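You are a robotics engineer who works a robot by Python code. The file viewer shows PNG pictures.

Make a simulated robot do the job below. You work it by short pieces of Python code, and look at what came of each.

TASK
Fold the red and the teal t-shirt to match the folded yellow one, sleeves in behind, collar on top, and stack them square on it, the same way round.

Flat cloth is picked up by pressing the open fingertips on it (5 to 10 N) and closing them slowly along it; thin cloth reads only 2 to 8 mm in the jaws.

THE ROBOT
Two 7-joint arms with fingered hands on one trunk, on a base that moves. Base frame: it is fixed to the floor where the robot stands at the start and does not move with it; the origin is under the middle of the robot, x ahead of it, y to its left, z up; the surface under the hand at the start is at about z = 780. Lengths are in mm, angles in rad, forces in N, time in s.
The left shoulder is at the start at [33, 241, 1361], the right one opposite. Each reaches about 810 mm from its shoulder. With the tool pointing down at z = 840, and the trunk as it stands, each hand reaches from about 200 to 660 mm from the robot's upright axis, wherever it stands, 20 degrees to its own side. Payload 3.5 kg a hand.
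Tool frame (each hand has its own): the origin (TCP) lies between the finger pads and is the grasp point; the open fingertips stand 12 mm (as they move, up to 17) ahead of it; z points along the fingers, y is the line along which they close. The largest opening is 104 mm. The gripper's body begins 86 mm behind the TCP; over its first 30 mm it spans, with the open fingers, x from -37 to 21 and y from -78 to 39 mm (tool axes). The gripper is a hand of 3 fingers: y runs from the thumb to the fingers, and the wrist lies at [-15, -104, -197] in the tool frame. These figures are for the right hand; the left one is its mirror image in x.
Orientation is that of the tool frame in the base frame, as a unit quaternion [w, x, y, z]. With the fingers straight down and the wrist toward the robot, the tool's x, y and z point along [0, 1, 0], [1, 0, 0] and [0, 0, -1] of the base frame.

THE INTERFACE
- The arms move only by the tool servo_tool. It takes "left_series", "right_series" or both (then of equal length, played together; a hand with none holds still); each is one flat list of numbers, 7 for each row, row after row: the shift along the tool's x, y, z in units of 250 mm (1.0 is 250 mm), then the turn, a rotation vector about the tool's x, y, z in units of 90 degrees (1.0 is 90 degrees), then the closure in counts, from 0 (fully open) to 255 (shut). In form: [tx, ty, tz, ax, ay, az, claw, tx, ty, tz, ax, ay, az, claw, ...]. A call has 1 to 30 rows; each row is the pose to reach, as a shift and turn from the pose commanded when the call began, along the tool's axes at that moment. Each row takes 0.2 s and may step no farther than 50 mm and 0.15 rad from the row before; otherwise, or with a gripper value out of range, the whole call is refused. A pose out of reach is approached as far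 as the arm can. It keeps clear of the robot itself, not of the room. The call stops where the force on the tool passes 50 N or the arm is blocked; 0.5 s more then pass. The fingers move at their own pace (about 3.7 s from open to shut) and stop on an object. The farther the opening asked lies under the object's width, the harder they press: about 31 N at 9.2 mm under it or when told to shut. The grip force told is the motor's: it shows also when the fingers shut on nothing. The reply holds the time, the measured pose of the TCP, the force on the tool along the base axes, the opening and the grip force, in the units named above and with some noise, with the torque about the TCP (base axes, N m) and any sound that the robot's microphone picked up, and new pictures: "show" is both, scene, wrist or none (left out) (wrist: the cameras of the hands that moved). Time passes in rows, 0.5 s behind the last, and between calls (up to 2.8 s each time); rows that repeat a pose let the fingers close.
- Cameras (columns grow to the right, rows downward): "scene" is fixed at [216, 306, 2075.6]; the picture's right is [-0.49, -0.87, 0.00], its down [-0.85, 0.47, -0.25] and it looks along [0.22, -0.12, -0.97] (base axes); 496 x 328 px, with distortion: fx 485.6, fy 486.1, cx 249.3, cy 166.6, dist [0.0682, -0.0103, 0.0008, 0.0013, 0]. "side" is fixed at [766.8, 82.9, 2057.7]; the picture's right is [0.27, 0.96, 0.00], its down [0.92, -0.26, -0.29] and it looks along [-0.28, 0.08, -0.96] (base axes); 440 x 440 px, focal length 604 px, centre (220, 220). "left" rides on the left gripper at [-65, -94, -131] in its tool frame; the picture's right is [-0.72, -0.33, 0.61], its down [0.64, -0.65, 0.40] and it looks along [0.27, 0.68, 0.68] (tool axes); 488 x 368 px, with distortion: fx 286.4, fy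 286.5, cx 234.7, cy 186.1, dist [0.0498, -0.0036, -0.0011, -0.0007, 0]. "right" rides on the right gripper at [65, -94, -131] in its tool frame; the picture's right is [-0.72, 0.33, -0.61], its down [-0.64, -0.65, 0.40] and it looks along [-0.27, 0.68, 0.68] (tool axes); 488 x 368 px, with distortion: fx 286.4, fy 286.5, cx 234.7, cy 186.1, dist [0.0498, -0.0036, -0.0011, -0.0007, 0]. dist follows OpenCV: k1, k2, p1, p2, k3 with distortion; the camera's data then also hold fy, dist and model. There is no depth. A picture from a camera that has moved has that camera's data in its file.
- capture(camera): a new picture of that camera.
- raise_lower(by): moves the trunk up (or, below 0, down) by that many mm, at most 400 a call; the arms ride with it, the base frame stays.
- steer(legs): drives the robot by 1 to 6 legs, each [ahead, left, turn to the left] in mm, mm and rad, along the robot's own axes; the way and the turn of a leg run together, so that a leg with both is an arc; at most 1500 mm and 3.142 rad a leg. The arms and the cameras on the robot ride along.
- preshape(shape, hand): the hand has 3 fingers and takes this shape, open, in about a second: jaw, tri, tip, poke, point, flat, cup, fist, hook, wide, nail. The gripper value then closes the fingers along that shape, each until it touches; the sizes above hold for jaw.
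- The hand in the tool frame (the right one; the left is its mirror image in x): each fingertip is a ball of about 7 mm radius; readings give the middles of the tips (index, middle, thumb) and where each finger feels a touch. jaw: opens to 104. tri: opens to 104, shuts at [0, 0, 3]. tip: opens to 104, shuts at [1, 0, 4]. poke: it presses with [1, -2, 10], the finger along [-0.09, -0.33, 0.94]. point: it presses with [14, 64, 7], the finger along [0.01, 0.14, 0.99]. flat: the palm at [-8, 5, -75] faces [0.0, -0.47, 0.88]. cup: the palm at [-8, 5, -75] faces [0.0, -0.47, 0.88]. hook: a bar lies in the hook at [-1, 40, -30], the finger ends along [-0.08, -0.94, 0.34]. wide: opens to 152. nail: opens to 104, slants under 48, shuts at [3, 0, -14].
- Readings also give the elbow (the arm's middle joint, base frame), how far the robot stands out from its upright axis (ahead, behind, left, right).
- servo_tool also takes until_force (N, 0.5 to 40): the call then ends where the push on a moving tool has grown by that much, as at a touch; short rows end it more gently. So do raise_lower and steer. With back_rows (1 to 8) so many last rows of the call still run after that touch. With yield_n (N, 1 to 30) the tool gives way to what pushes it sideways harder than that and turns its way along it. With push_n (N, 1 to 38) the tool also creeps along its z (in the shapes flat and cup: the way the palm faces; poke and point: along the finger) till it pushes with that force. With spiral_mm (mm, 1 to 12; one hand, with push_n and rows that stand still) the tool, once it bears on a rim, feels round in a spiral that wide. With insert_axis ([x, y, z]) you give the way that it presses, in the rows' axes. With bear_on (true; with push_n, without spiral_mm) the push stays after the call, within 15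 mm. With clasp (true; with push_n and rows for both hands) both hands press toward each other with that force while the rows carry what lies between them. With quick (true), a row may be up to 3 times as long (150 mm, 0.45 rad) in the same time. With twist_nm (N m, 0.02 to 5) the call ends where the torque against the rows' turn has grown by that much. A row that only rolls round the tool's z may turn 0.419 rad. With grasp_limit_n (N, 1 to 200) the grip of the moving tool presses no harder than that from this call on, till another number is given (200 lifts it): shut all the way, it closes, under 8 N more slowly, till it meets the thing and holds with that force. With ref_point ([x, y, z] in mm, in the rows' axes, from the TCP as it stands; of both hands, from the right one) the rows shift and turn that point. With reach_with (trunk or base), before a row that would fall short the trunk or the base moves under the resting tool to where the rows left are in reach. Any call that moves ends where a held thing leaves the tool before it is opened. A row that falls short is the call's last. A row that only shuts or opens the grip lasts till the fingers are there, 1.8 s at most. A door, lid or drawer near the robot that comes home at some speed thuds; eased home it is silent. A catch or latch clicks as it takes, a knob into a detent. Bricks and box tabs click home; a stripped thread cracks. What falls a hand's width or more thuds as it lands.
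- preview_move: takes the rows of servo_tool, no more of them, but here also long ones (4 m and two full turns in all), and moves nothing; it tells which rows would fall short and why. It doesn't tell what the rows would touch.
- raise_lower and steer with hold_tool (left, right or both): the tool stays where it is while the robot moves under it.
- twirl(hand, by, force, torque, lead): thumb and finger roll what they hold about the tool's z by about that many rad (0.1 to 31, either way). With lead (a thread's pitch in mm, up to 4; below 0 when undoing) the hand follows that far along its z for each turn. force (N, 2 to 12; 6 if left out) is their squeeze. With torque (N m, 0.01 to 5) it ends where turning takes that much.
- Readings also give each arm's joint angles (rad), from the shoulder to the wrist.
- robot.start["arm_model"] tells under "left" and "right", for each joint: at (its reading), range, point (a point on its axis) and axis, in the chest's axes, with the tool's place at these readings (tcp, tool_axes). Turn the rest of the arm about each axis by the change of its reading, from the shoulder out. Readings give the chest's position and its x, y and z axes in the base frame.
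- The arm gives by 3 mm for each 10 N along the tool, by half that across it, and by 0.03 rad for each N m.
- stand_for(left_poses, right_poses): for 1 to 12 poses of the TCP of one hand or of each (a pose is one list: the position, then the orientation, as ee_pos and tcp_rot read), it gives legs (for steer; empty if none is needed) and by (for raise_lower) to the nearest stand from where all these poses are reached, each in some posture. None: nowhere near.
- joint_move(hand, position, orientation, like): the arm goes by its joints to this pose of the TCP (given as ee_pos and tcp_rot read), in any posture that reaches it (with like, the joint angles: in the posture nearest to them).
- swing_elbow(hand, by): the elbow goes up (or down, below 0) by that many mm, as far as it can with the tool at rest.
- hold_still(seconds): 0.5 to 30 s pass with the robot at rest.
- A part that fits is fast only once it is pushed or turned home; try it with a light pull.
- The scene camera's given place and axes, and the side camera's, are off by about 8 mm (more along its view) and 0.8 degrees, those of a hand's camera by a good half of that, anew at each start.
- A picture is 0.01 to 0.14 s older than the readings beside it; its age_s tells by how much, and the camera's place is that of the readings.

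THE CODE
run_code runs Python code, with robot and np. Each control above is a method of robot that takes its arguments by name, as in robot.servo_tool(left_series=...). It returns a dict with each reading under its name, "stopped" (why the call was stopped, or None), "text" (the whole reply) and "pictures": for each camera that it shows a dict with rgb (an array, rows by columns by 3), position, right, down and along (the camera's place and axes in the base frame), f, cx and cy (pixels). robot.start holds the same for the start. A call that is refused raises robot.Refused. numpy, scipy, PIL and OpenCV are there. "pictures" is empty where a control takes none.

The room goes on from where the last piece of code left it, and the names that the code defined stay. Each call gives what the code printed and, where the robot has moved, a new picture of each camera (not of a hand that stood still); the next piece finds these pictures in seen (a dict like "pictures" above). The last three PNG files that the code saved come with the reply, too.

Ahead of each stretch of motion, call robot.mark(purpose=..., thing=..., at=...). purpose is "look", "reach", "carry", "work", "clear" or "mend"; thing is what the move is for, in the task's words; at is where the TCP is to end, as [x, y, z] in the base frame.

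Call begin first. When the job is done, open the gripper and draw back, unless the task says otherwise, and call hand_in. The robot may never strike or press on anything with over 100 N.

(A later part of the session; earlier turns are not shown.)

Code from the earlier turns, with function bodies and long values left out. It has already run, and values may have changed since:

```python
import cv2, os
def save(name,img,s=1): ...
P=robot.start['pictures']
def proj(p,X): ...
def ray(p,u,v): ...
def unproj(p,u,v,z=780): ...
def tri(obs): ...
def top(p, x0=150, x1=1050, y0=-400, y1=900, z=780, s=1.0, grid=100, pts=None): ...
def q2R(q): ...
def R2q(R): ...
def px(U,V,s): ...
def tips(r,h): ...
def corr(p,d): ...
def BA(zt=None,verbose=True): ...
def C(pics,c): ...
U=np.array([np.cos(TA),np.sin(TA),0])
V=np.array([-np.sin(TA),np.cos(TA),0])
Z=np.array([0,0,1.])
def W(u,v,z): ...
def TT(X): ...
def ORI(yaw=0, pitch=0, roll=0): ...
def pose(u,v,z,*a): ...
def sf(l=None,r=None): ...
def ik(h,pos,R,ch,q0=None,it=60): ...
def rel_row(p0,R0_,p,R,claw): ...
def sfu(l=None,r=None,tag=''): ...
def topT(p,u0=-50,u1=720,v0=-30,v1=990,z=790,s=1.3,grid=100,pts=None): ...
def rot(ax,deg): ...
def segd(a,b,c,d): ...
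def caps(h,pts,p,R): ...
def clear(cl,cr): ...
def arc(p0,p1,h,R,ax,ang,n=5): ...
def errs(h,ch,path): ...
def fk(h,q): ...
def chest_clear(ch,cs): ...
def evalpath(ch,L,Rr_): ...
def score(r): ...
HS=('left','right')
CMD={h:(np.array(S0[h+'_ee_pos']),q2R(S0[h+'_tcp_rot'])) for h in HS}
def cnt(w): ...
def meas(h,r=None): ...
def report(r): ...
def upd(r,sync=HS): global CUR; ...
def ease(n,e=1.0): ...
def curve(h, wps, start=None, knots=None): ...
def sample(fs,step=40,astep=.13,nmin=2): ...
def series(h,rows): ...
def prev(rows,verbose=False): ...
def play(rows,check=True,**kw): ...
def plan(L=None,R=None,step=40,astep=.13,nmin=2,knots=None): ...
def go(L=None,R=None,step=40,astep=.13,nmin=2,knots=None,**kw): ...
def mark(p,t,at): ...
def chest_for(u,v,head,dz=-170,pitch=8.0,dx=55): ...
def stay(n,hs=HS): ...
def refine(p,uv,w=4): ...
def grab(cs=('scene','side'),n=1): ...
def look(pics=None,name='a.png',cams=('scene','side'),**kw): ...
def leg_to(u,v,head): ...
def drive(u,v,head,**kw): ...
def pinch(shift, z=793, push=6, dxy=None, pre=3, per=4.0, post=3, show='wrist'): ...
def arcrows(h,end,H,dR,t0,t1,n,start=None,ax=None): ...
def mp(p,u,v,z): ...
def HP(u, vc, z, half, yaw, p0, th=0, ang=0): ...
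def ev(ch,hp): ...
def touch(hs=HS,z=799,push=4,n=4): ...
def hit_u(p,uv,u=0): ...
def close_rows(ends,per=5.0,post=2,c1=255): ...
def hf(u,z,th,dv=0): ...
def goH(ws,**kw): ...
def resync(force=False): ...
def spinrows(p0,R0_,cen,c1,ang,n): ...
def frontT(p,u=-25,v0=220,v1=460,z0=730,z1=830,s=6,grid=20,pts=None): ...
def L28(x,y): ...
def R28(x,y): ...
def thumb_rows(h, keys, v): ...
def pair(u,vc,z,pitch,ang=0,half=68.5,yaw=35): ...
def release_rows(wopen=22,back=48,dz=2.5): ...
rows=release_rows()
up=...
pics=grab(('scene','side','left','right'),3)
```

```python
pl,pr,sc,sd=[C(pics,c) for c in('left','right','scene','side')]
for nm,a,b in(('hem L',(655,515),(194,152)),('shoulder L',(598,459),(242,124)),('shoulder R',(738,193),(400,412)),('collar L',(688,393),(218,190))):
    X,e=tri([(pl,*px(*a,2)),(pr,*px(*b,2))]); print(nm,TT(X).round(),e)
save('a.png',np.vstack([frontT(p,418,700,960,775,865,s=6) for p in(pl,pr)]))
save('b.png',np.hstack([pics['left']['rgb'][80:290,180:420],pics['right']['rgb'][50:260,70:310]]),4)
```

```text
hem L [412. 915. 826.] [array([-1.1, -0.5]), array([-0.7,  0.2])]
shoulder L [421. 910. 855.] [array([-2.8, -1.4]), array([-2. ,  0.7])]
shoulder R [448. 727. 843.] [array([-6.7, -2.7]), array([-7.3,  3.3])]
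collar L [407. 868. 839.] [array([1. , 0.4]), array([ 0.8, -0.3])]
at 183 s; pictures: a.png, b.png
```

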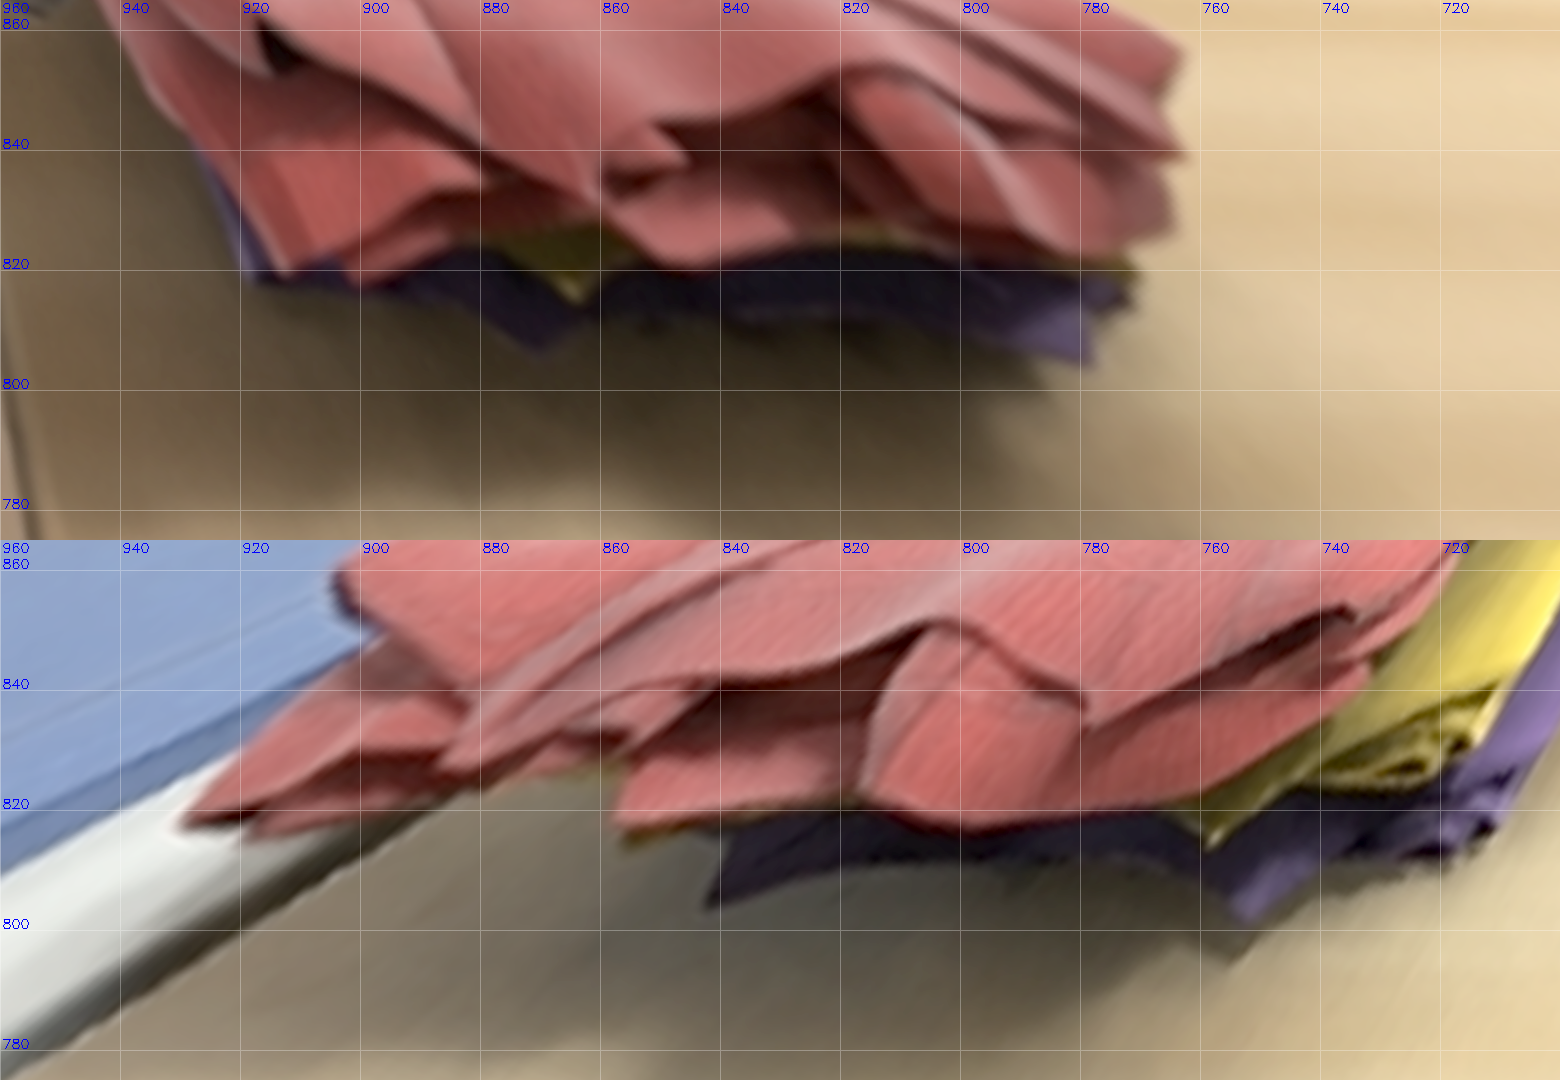

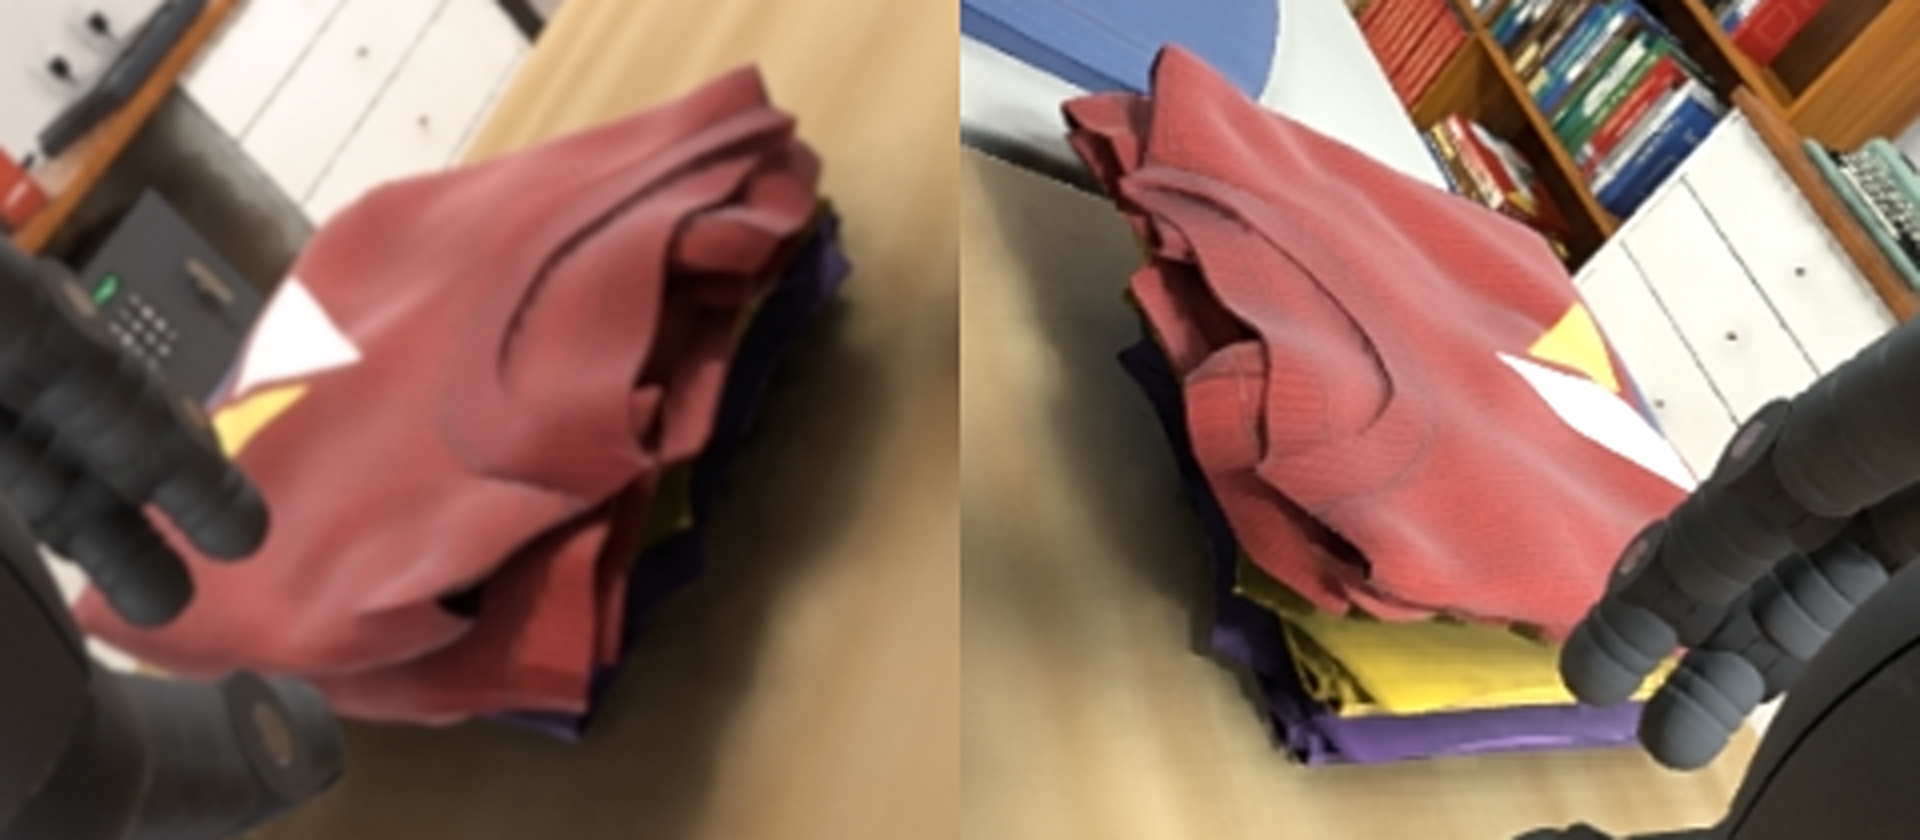

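```python
resync(True)
mark('mend','red t-shirt',W(560,888,842))
RLp,RRp=ORI(-25,20),ORI(30,20)
r=go([(W(520,905,900),RLp,240),(W(558,888,875),),(W(558,888,846),)],[(W(520,750,900),RRp,240),(W(558,772,875),),(W(558,772,846),)],step=28)
r=play(stay(6),check=False,push_n=3,show='wrist')
pics=look(u0=390,u1=700,v0=670,v1=970,z=835,s=2.8,grid=20)
```

```text
PREVIEW right hand would fall short: row 12, 13 (row 12: the arm is stretched; short by 6.0 mm and 0.0 rad; the last pose is in reach with the trunk moved by -100.0 mm; with reach_with the robot looks for a place from which the rows are in reach)
left fingertips at the last pose, as now bent (base frame): [[889.0, 477.0, 848.0], [899.0, 490.0, 848.0], [864.0, 502.0, 837.0]]
right fingertips at the last pose, as now bent (base frame): [[872.0, 391.0, 849.0], [877.0, 375.0, 849.0], [840.0, 374.0, 837.0]]
Traceback (most recent call last):
  File "code76", line 5, in <module>
    r=go([(W(520,905,900),RLp,240),(W(558,888,875),),(W(558,888,846),)],[(W(520,750,900),RRp,240),(W(558,772,875),),(W(558,772,846),)],step=28)
  File "code15", line 72, in go
    def go(L=None,R=None,step=40,astep=.13,nmin=2,knots=None,**kw): return play(plan(L,R,step,astep,nmin,knots),**kw)
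                                                                           ~~~~^^^^^^^^^^^^^^^^^^^^^^^^^^^^^^^^^^^^^^
  File "code15", line 56, in play
    if check and not prev(rows): raise RuntimeError('falls short')
                                 ^^^^^^^^^^^^^^^^^^^^^^^^^^^^^^^^^
RuntimeError: falls short
at 183 s; pictures: scene, side
```

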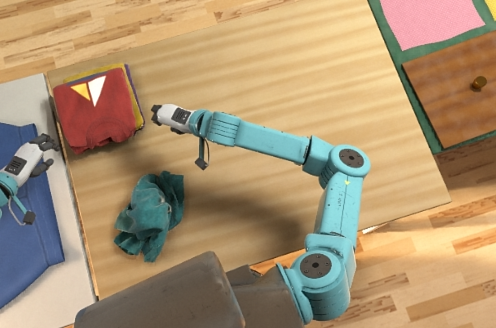

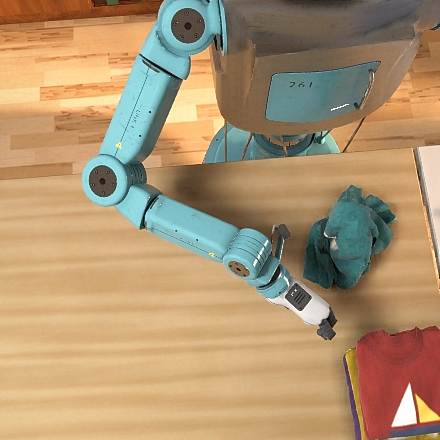

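```python
RLp,RRp=ORI(-22,24),ORI(28,24)
rows=plan([(W(490,905,900),RLp,240),(W(524,890,875),),(W(524,890,846),)],[(W(490,750,900),RRp,240),(W(524,775,875),),(W(524,775,846),)],step=28)
ok=prev({'left':rows['left']+[(W(546,872,840),RLp,240)],'right':rows['right']+[(W(552,757,840),RRp,240)]})
if ok:
    mark('mend','red t-shirt',W(524,890,842))
    r=play(rows)
    r=play(stay(6),check=False,push_n=3,show='wrist')
    pics=look(u0=390,u1=700,v0=670,v1=970,z=835,s=2.8,grid=20)
```

```text
t 186.1 stopped None | stand [-169.  699.] head 3.0 chest z 1191.9 bow 8.0
  left [524.2 888.4 846.6] F [-0.8, -1.0, -0.3] w 6.5 g 0.0
  right [523.6 775.1 847.3] F [0.8, 1.0, 1.5] w 5.0 g 0.1
   > left joints allow a turn about the tool's z of: [0.698, -1.92]
   > right joints allow a turn about the tool's z of: [0.873, -0.175]
t 187.9 stopped None | stand [-169.  699.] head 3.0 chest z 1191.9 bow 7.9
  left [524.8 888.2 844.9] F [-1.1, -1.8, 2.4] w 6.5 g 0.0
  right [524.5 775.3 845.6] F [0.3, 2.0, 3.5] w 6.8 g 0.0
   > left_mean force: [-1.15, -1.49, 1.88]
   > right_mean force: [0.51, 1.31, 2.28]
   > left joints allow a turn about the tool's z of: [0.698, -1.92]
   > right joints allow a turn about the tool's z of: [0.873, -0.175]
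at 188 s; pictures: scene, right, left, side, a.png
```

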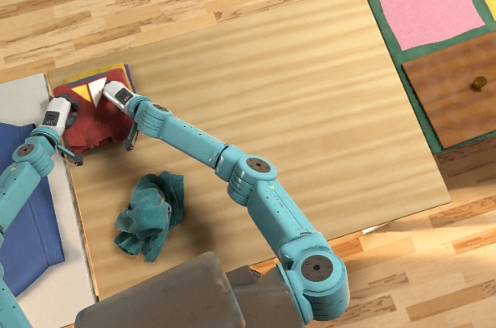

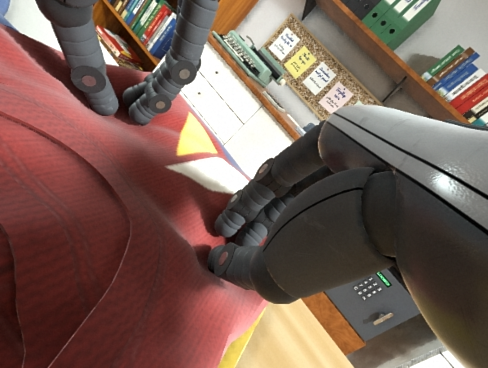

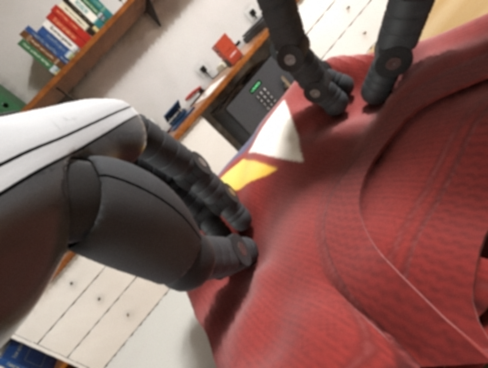

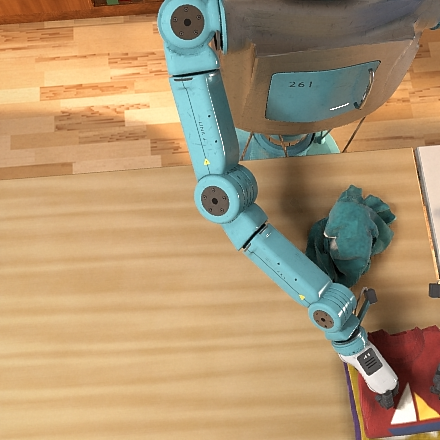

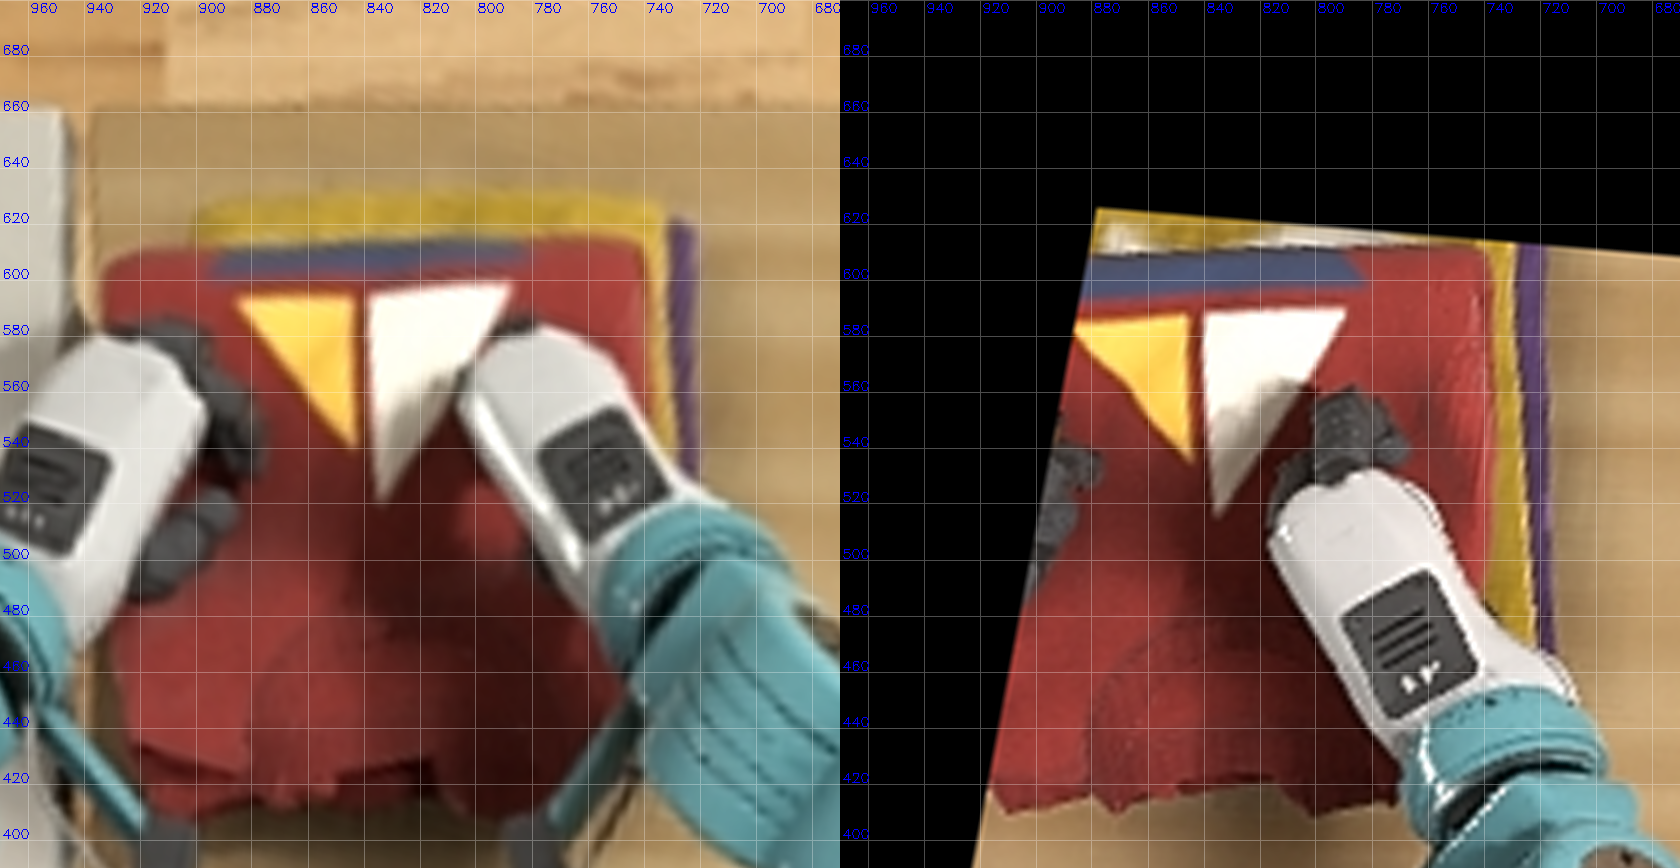

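```python
mark('mend','red t-shirt',W(546,871,845))
r=go([(CMD['left'][0]+11*U-9*V,)],[(CMD['right'][0]+14*U-9*V,)],step=4,show='wrist')
pics=look(u0=390,u1=700,v0=670,v1=970,z=835,s=2.8,grid=20)
```

```text
t 189.8 stopped None | stand [-169.  699.] head 3.0 chest z 1191.4 bow 8.0
  left [535.8 880.6 845.5] F [-2.3, 1.4, 3.1] w 5.0 g 0.0
  right [537.8 767.7 846. ] F [-0.9, 2.1, 2.6] w 4.3 g 0.0
   > left joints allow a turn about the tool's z of: [0.524, -1.745]
   > right joints allow a turn about the tool's z of: [0.873, 0.0]
at 190 s; pictures: scene, right, left, side, a.png
```

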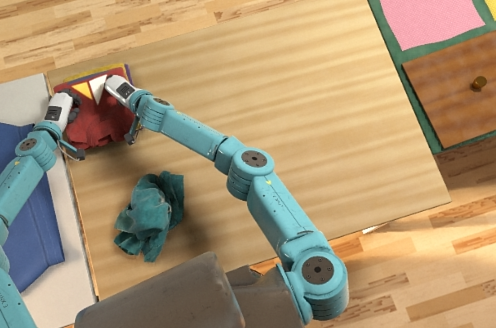

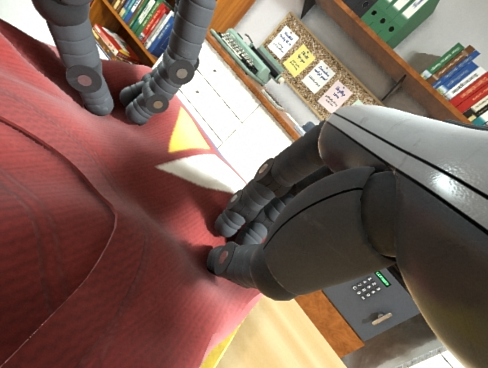

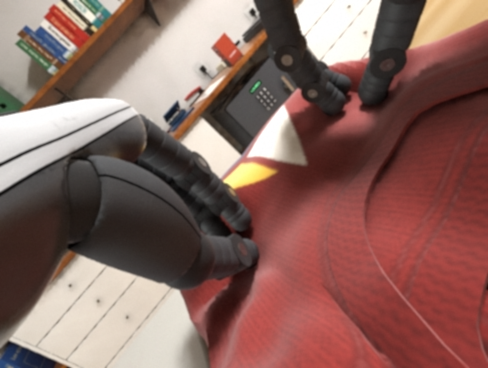

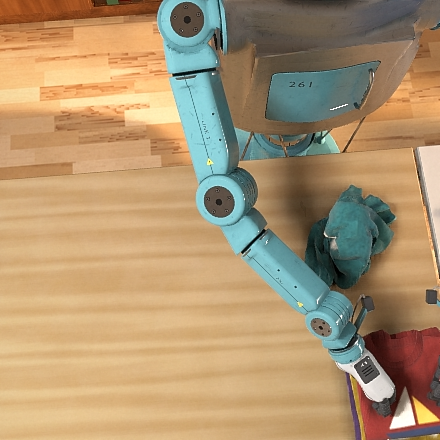

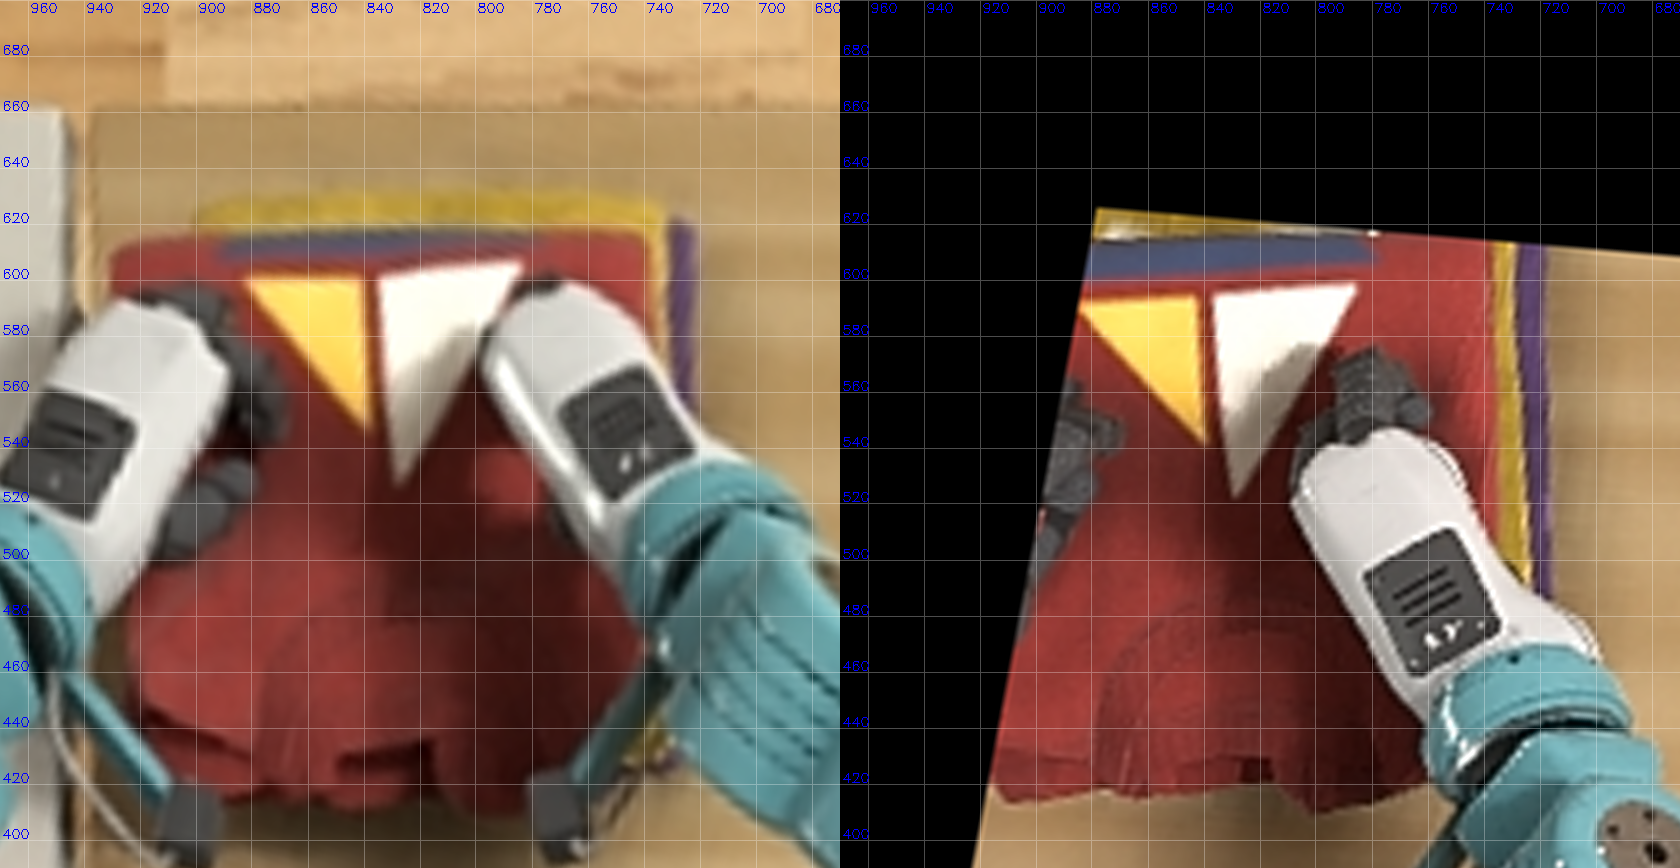

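```python
r=go([(CMD['left'][0]+17*U-14*V,)],[(CMD['right'][0]+17*U-14*V,rot(V,-3)@CMD['right'][1])],step=5,show='wrist')
pics=look(u0=390,u1=700,v0=670,v1=970,z=835,s=2.8,grid=20)
```

```text
t 192.1 stopped None | stand [-169.  699.] head 3.0 chest z 1192.3 bow 7.9
  left [552.8 867.1 844.7] F [-2.7, 0.7, 3.4] w 6.5 g 0.1
  right [555.  752.4 845.5] F [-0.8, 2.3, 2.6] w 5.8 g 0.0
   > left joints allow a turn about the tool's z of: [0.349, -1.396]
   > right joints allow a turn about the tool's z of: [0.698, 0.0]
at 192 s; pictures: scene, right, left, side, a.png
```

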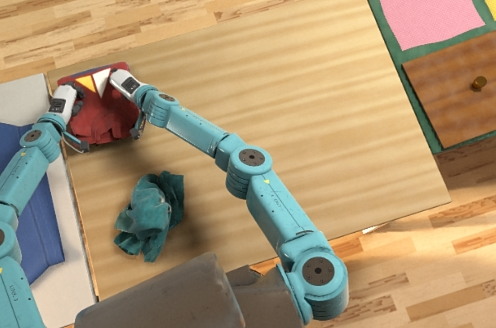

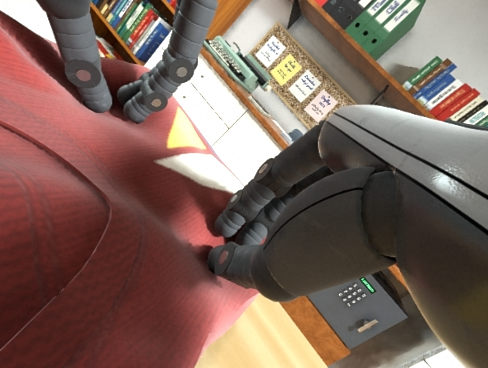

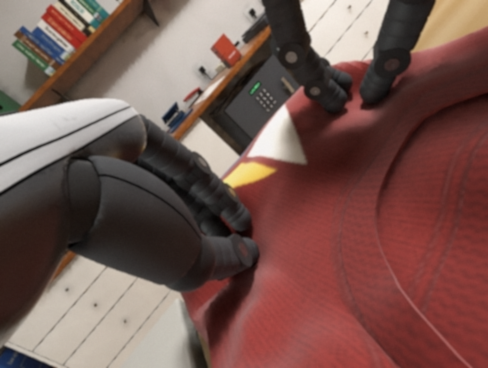

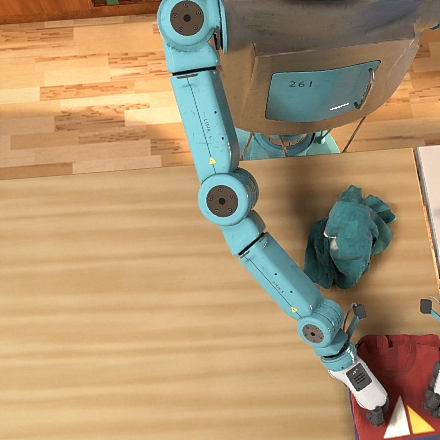

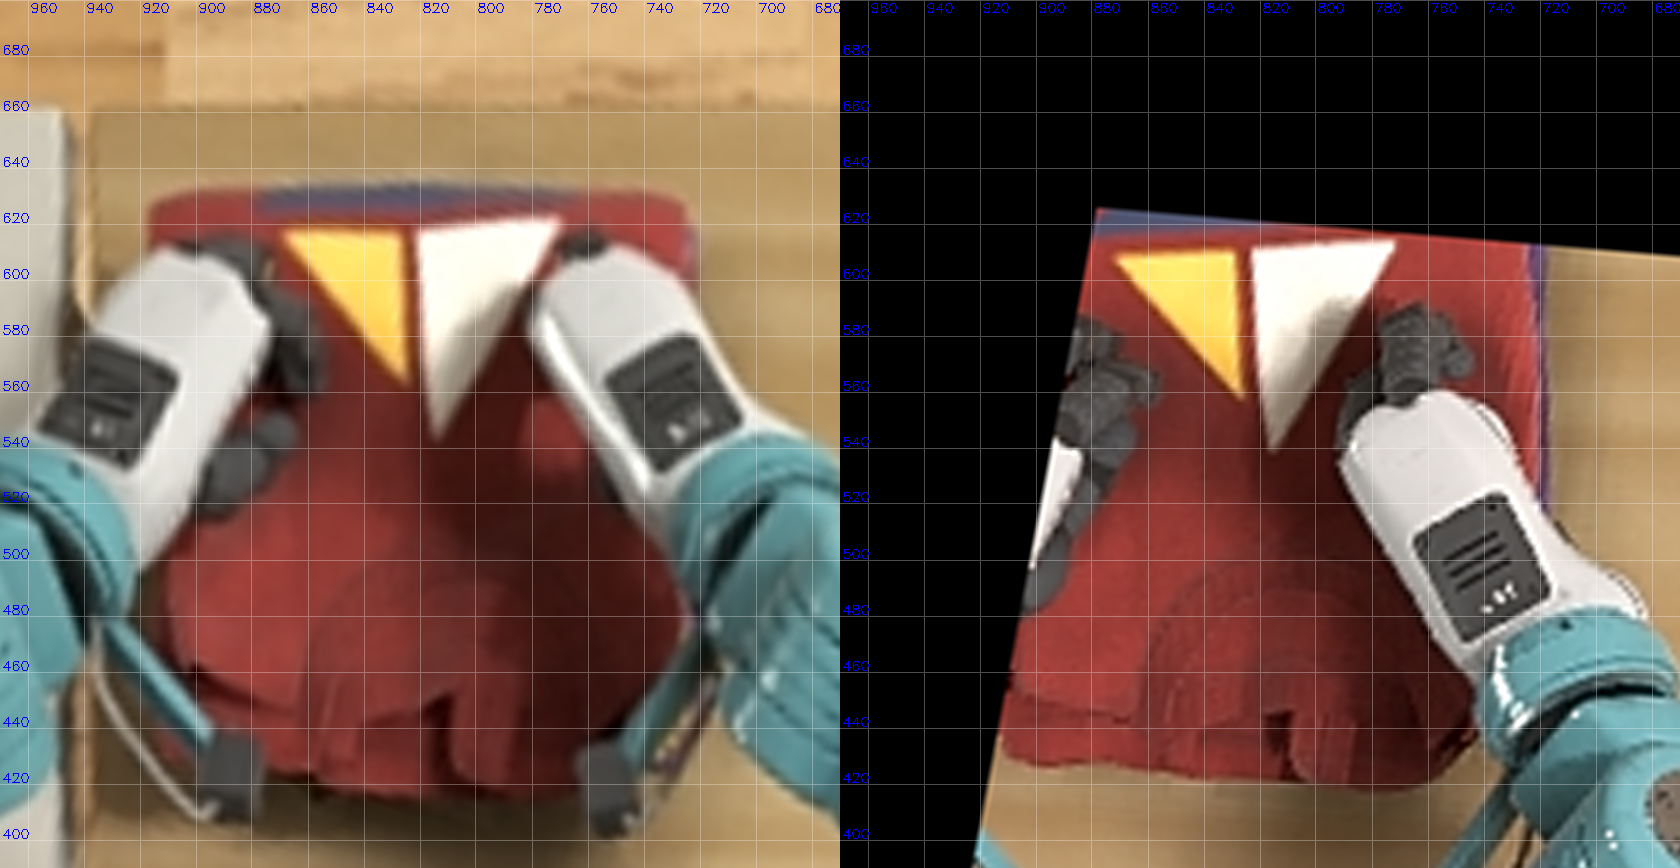

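```python
mark('clear','red t-shirt',W(550,867,890))
r=go([(W(550,867,885),),(W(420,900,950),ORI(-50,10),cnt(25)),(W(230,900,945),ORI(-85,0),cnt(36))],[(W(552,752,885),),(W(430,680,930),ORI(45,10),cnt(25)),(W(262,640,880),ORI(70,2),cnt(36))],step=35,show='wrist')
pics=grab(('scene','side','left','right'),3)
look(pics,u0=390,u1=700,v0=670,v1=970,z=840,s=2.8,grid=20)
save('b.png',np.hstack([pics['left']['rgb'],pics['right']['rgb']]),2)
```

```text
t 195.9 stopped None | stand [-169.  699.] head 3.0 chest z 1191.6 bow 8.0
  left [230.2 900.  943.8] F [-0.1, 0.3, -0.4] w 34.9 g 0.1
  right [261.9 639.8 879.8] F [0.0, 0.0, -0.4] w 33.8 g 0.0
   > left joints allow a turn about the tool's z of: [5.411, -0.175]
   > right joints allow a turn about the tool's z of: [1.571, -3.142]
at 196 s; pictures: scene, right, left, side, a.png, b.png
```

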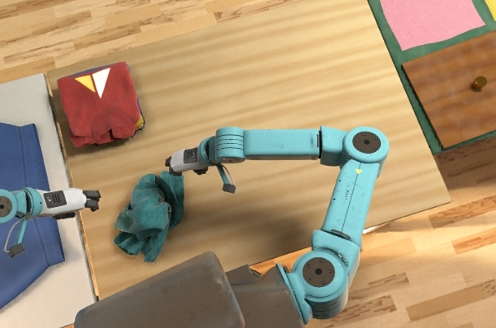

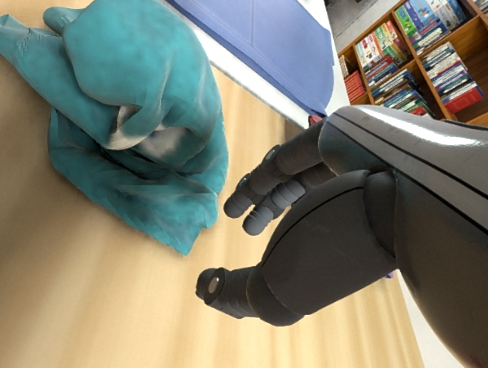

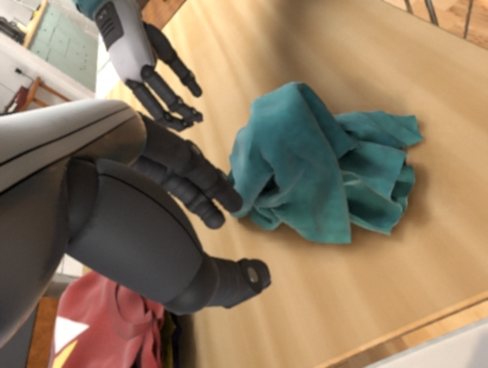

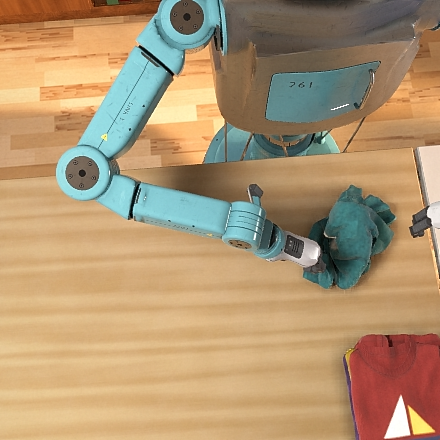

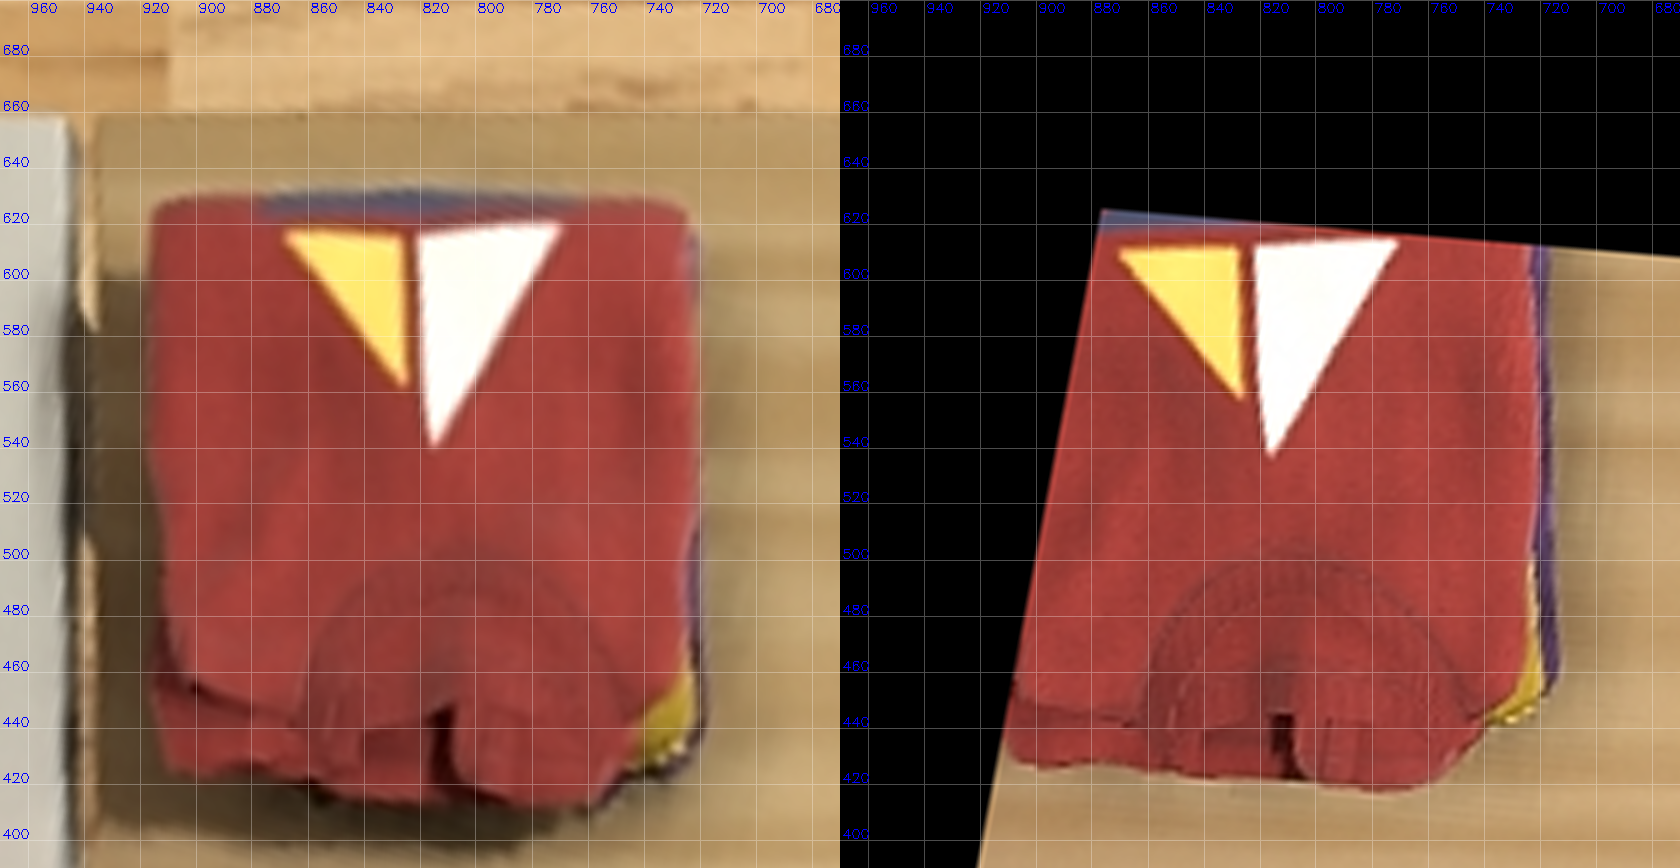

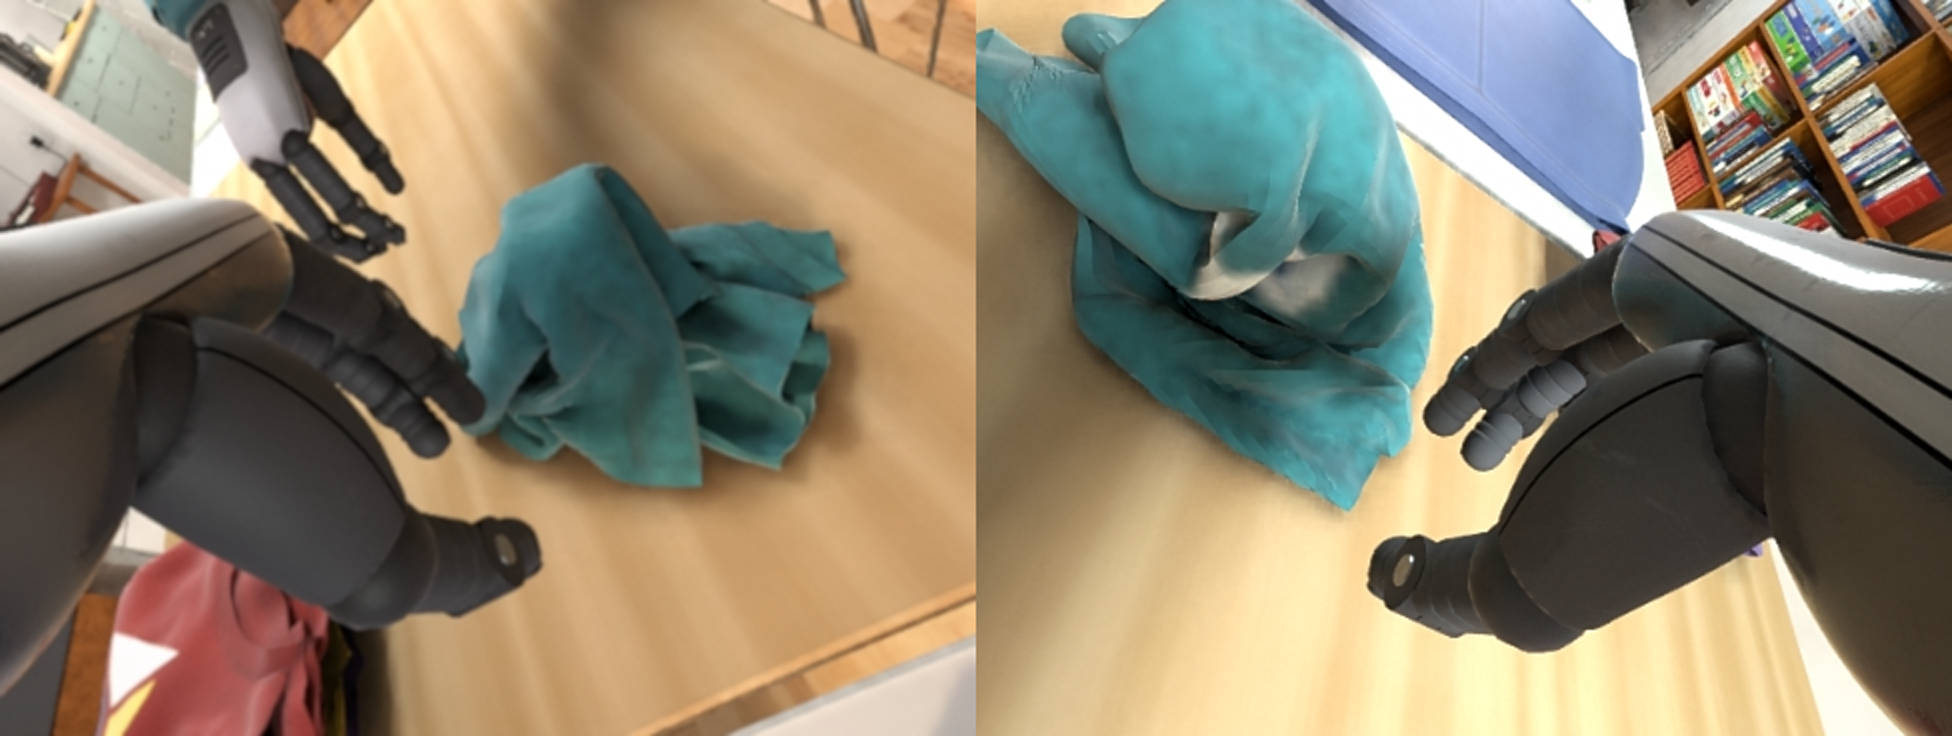

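```python
pics=grab(('scene','side','left','right'),6)
def enh(im,s):
    im=cv2.resize(im,None,fx=s,fy=s,interpolation=cv2.INTER_LANCZOS4)
    g=cv2.cvtColor(im,cv2.COLOR_RGB2LAB); g[...,0]=cv2.createCLAHE(2.5,(4,4)).apply(g[...,0]); return cv2.cvtColor(g,cv2.COLOR_LAB2RGB)
save('a.png',enh(pics['left']['rgb'][70:260,215:440],6))
save('b.png',enh(pics['right']['rgb'][0:270,0:245],5))
save('c.png',np.hstack([enh(P['side']['rgb'][175:300,290:405],7),enh(pics['scene']['rgb'][155:280,95:210],7)]))
```

```text
at 196 s; pictures: a.png, b.png, c.png
```

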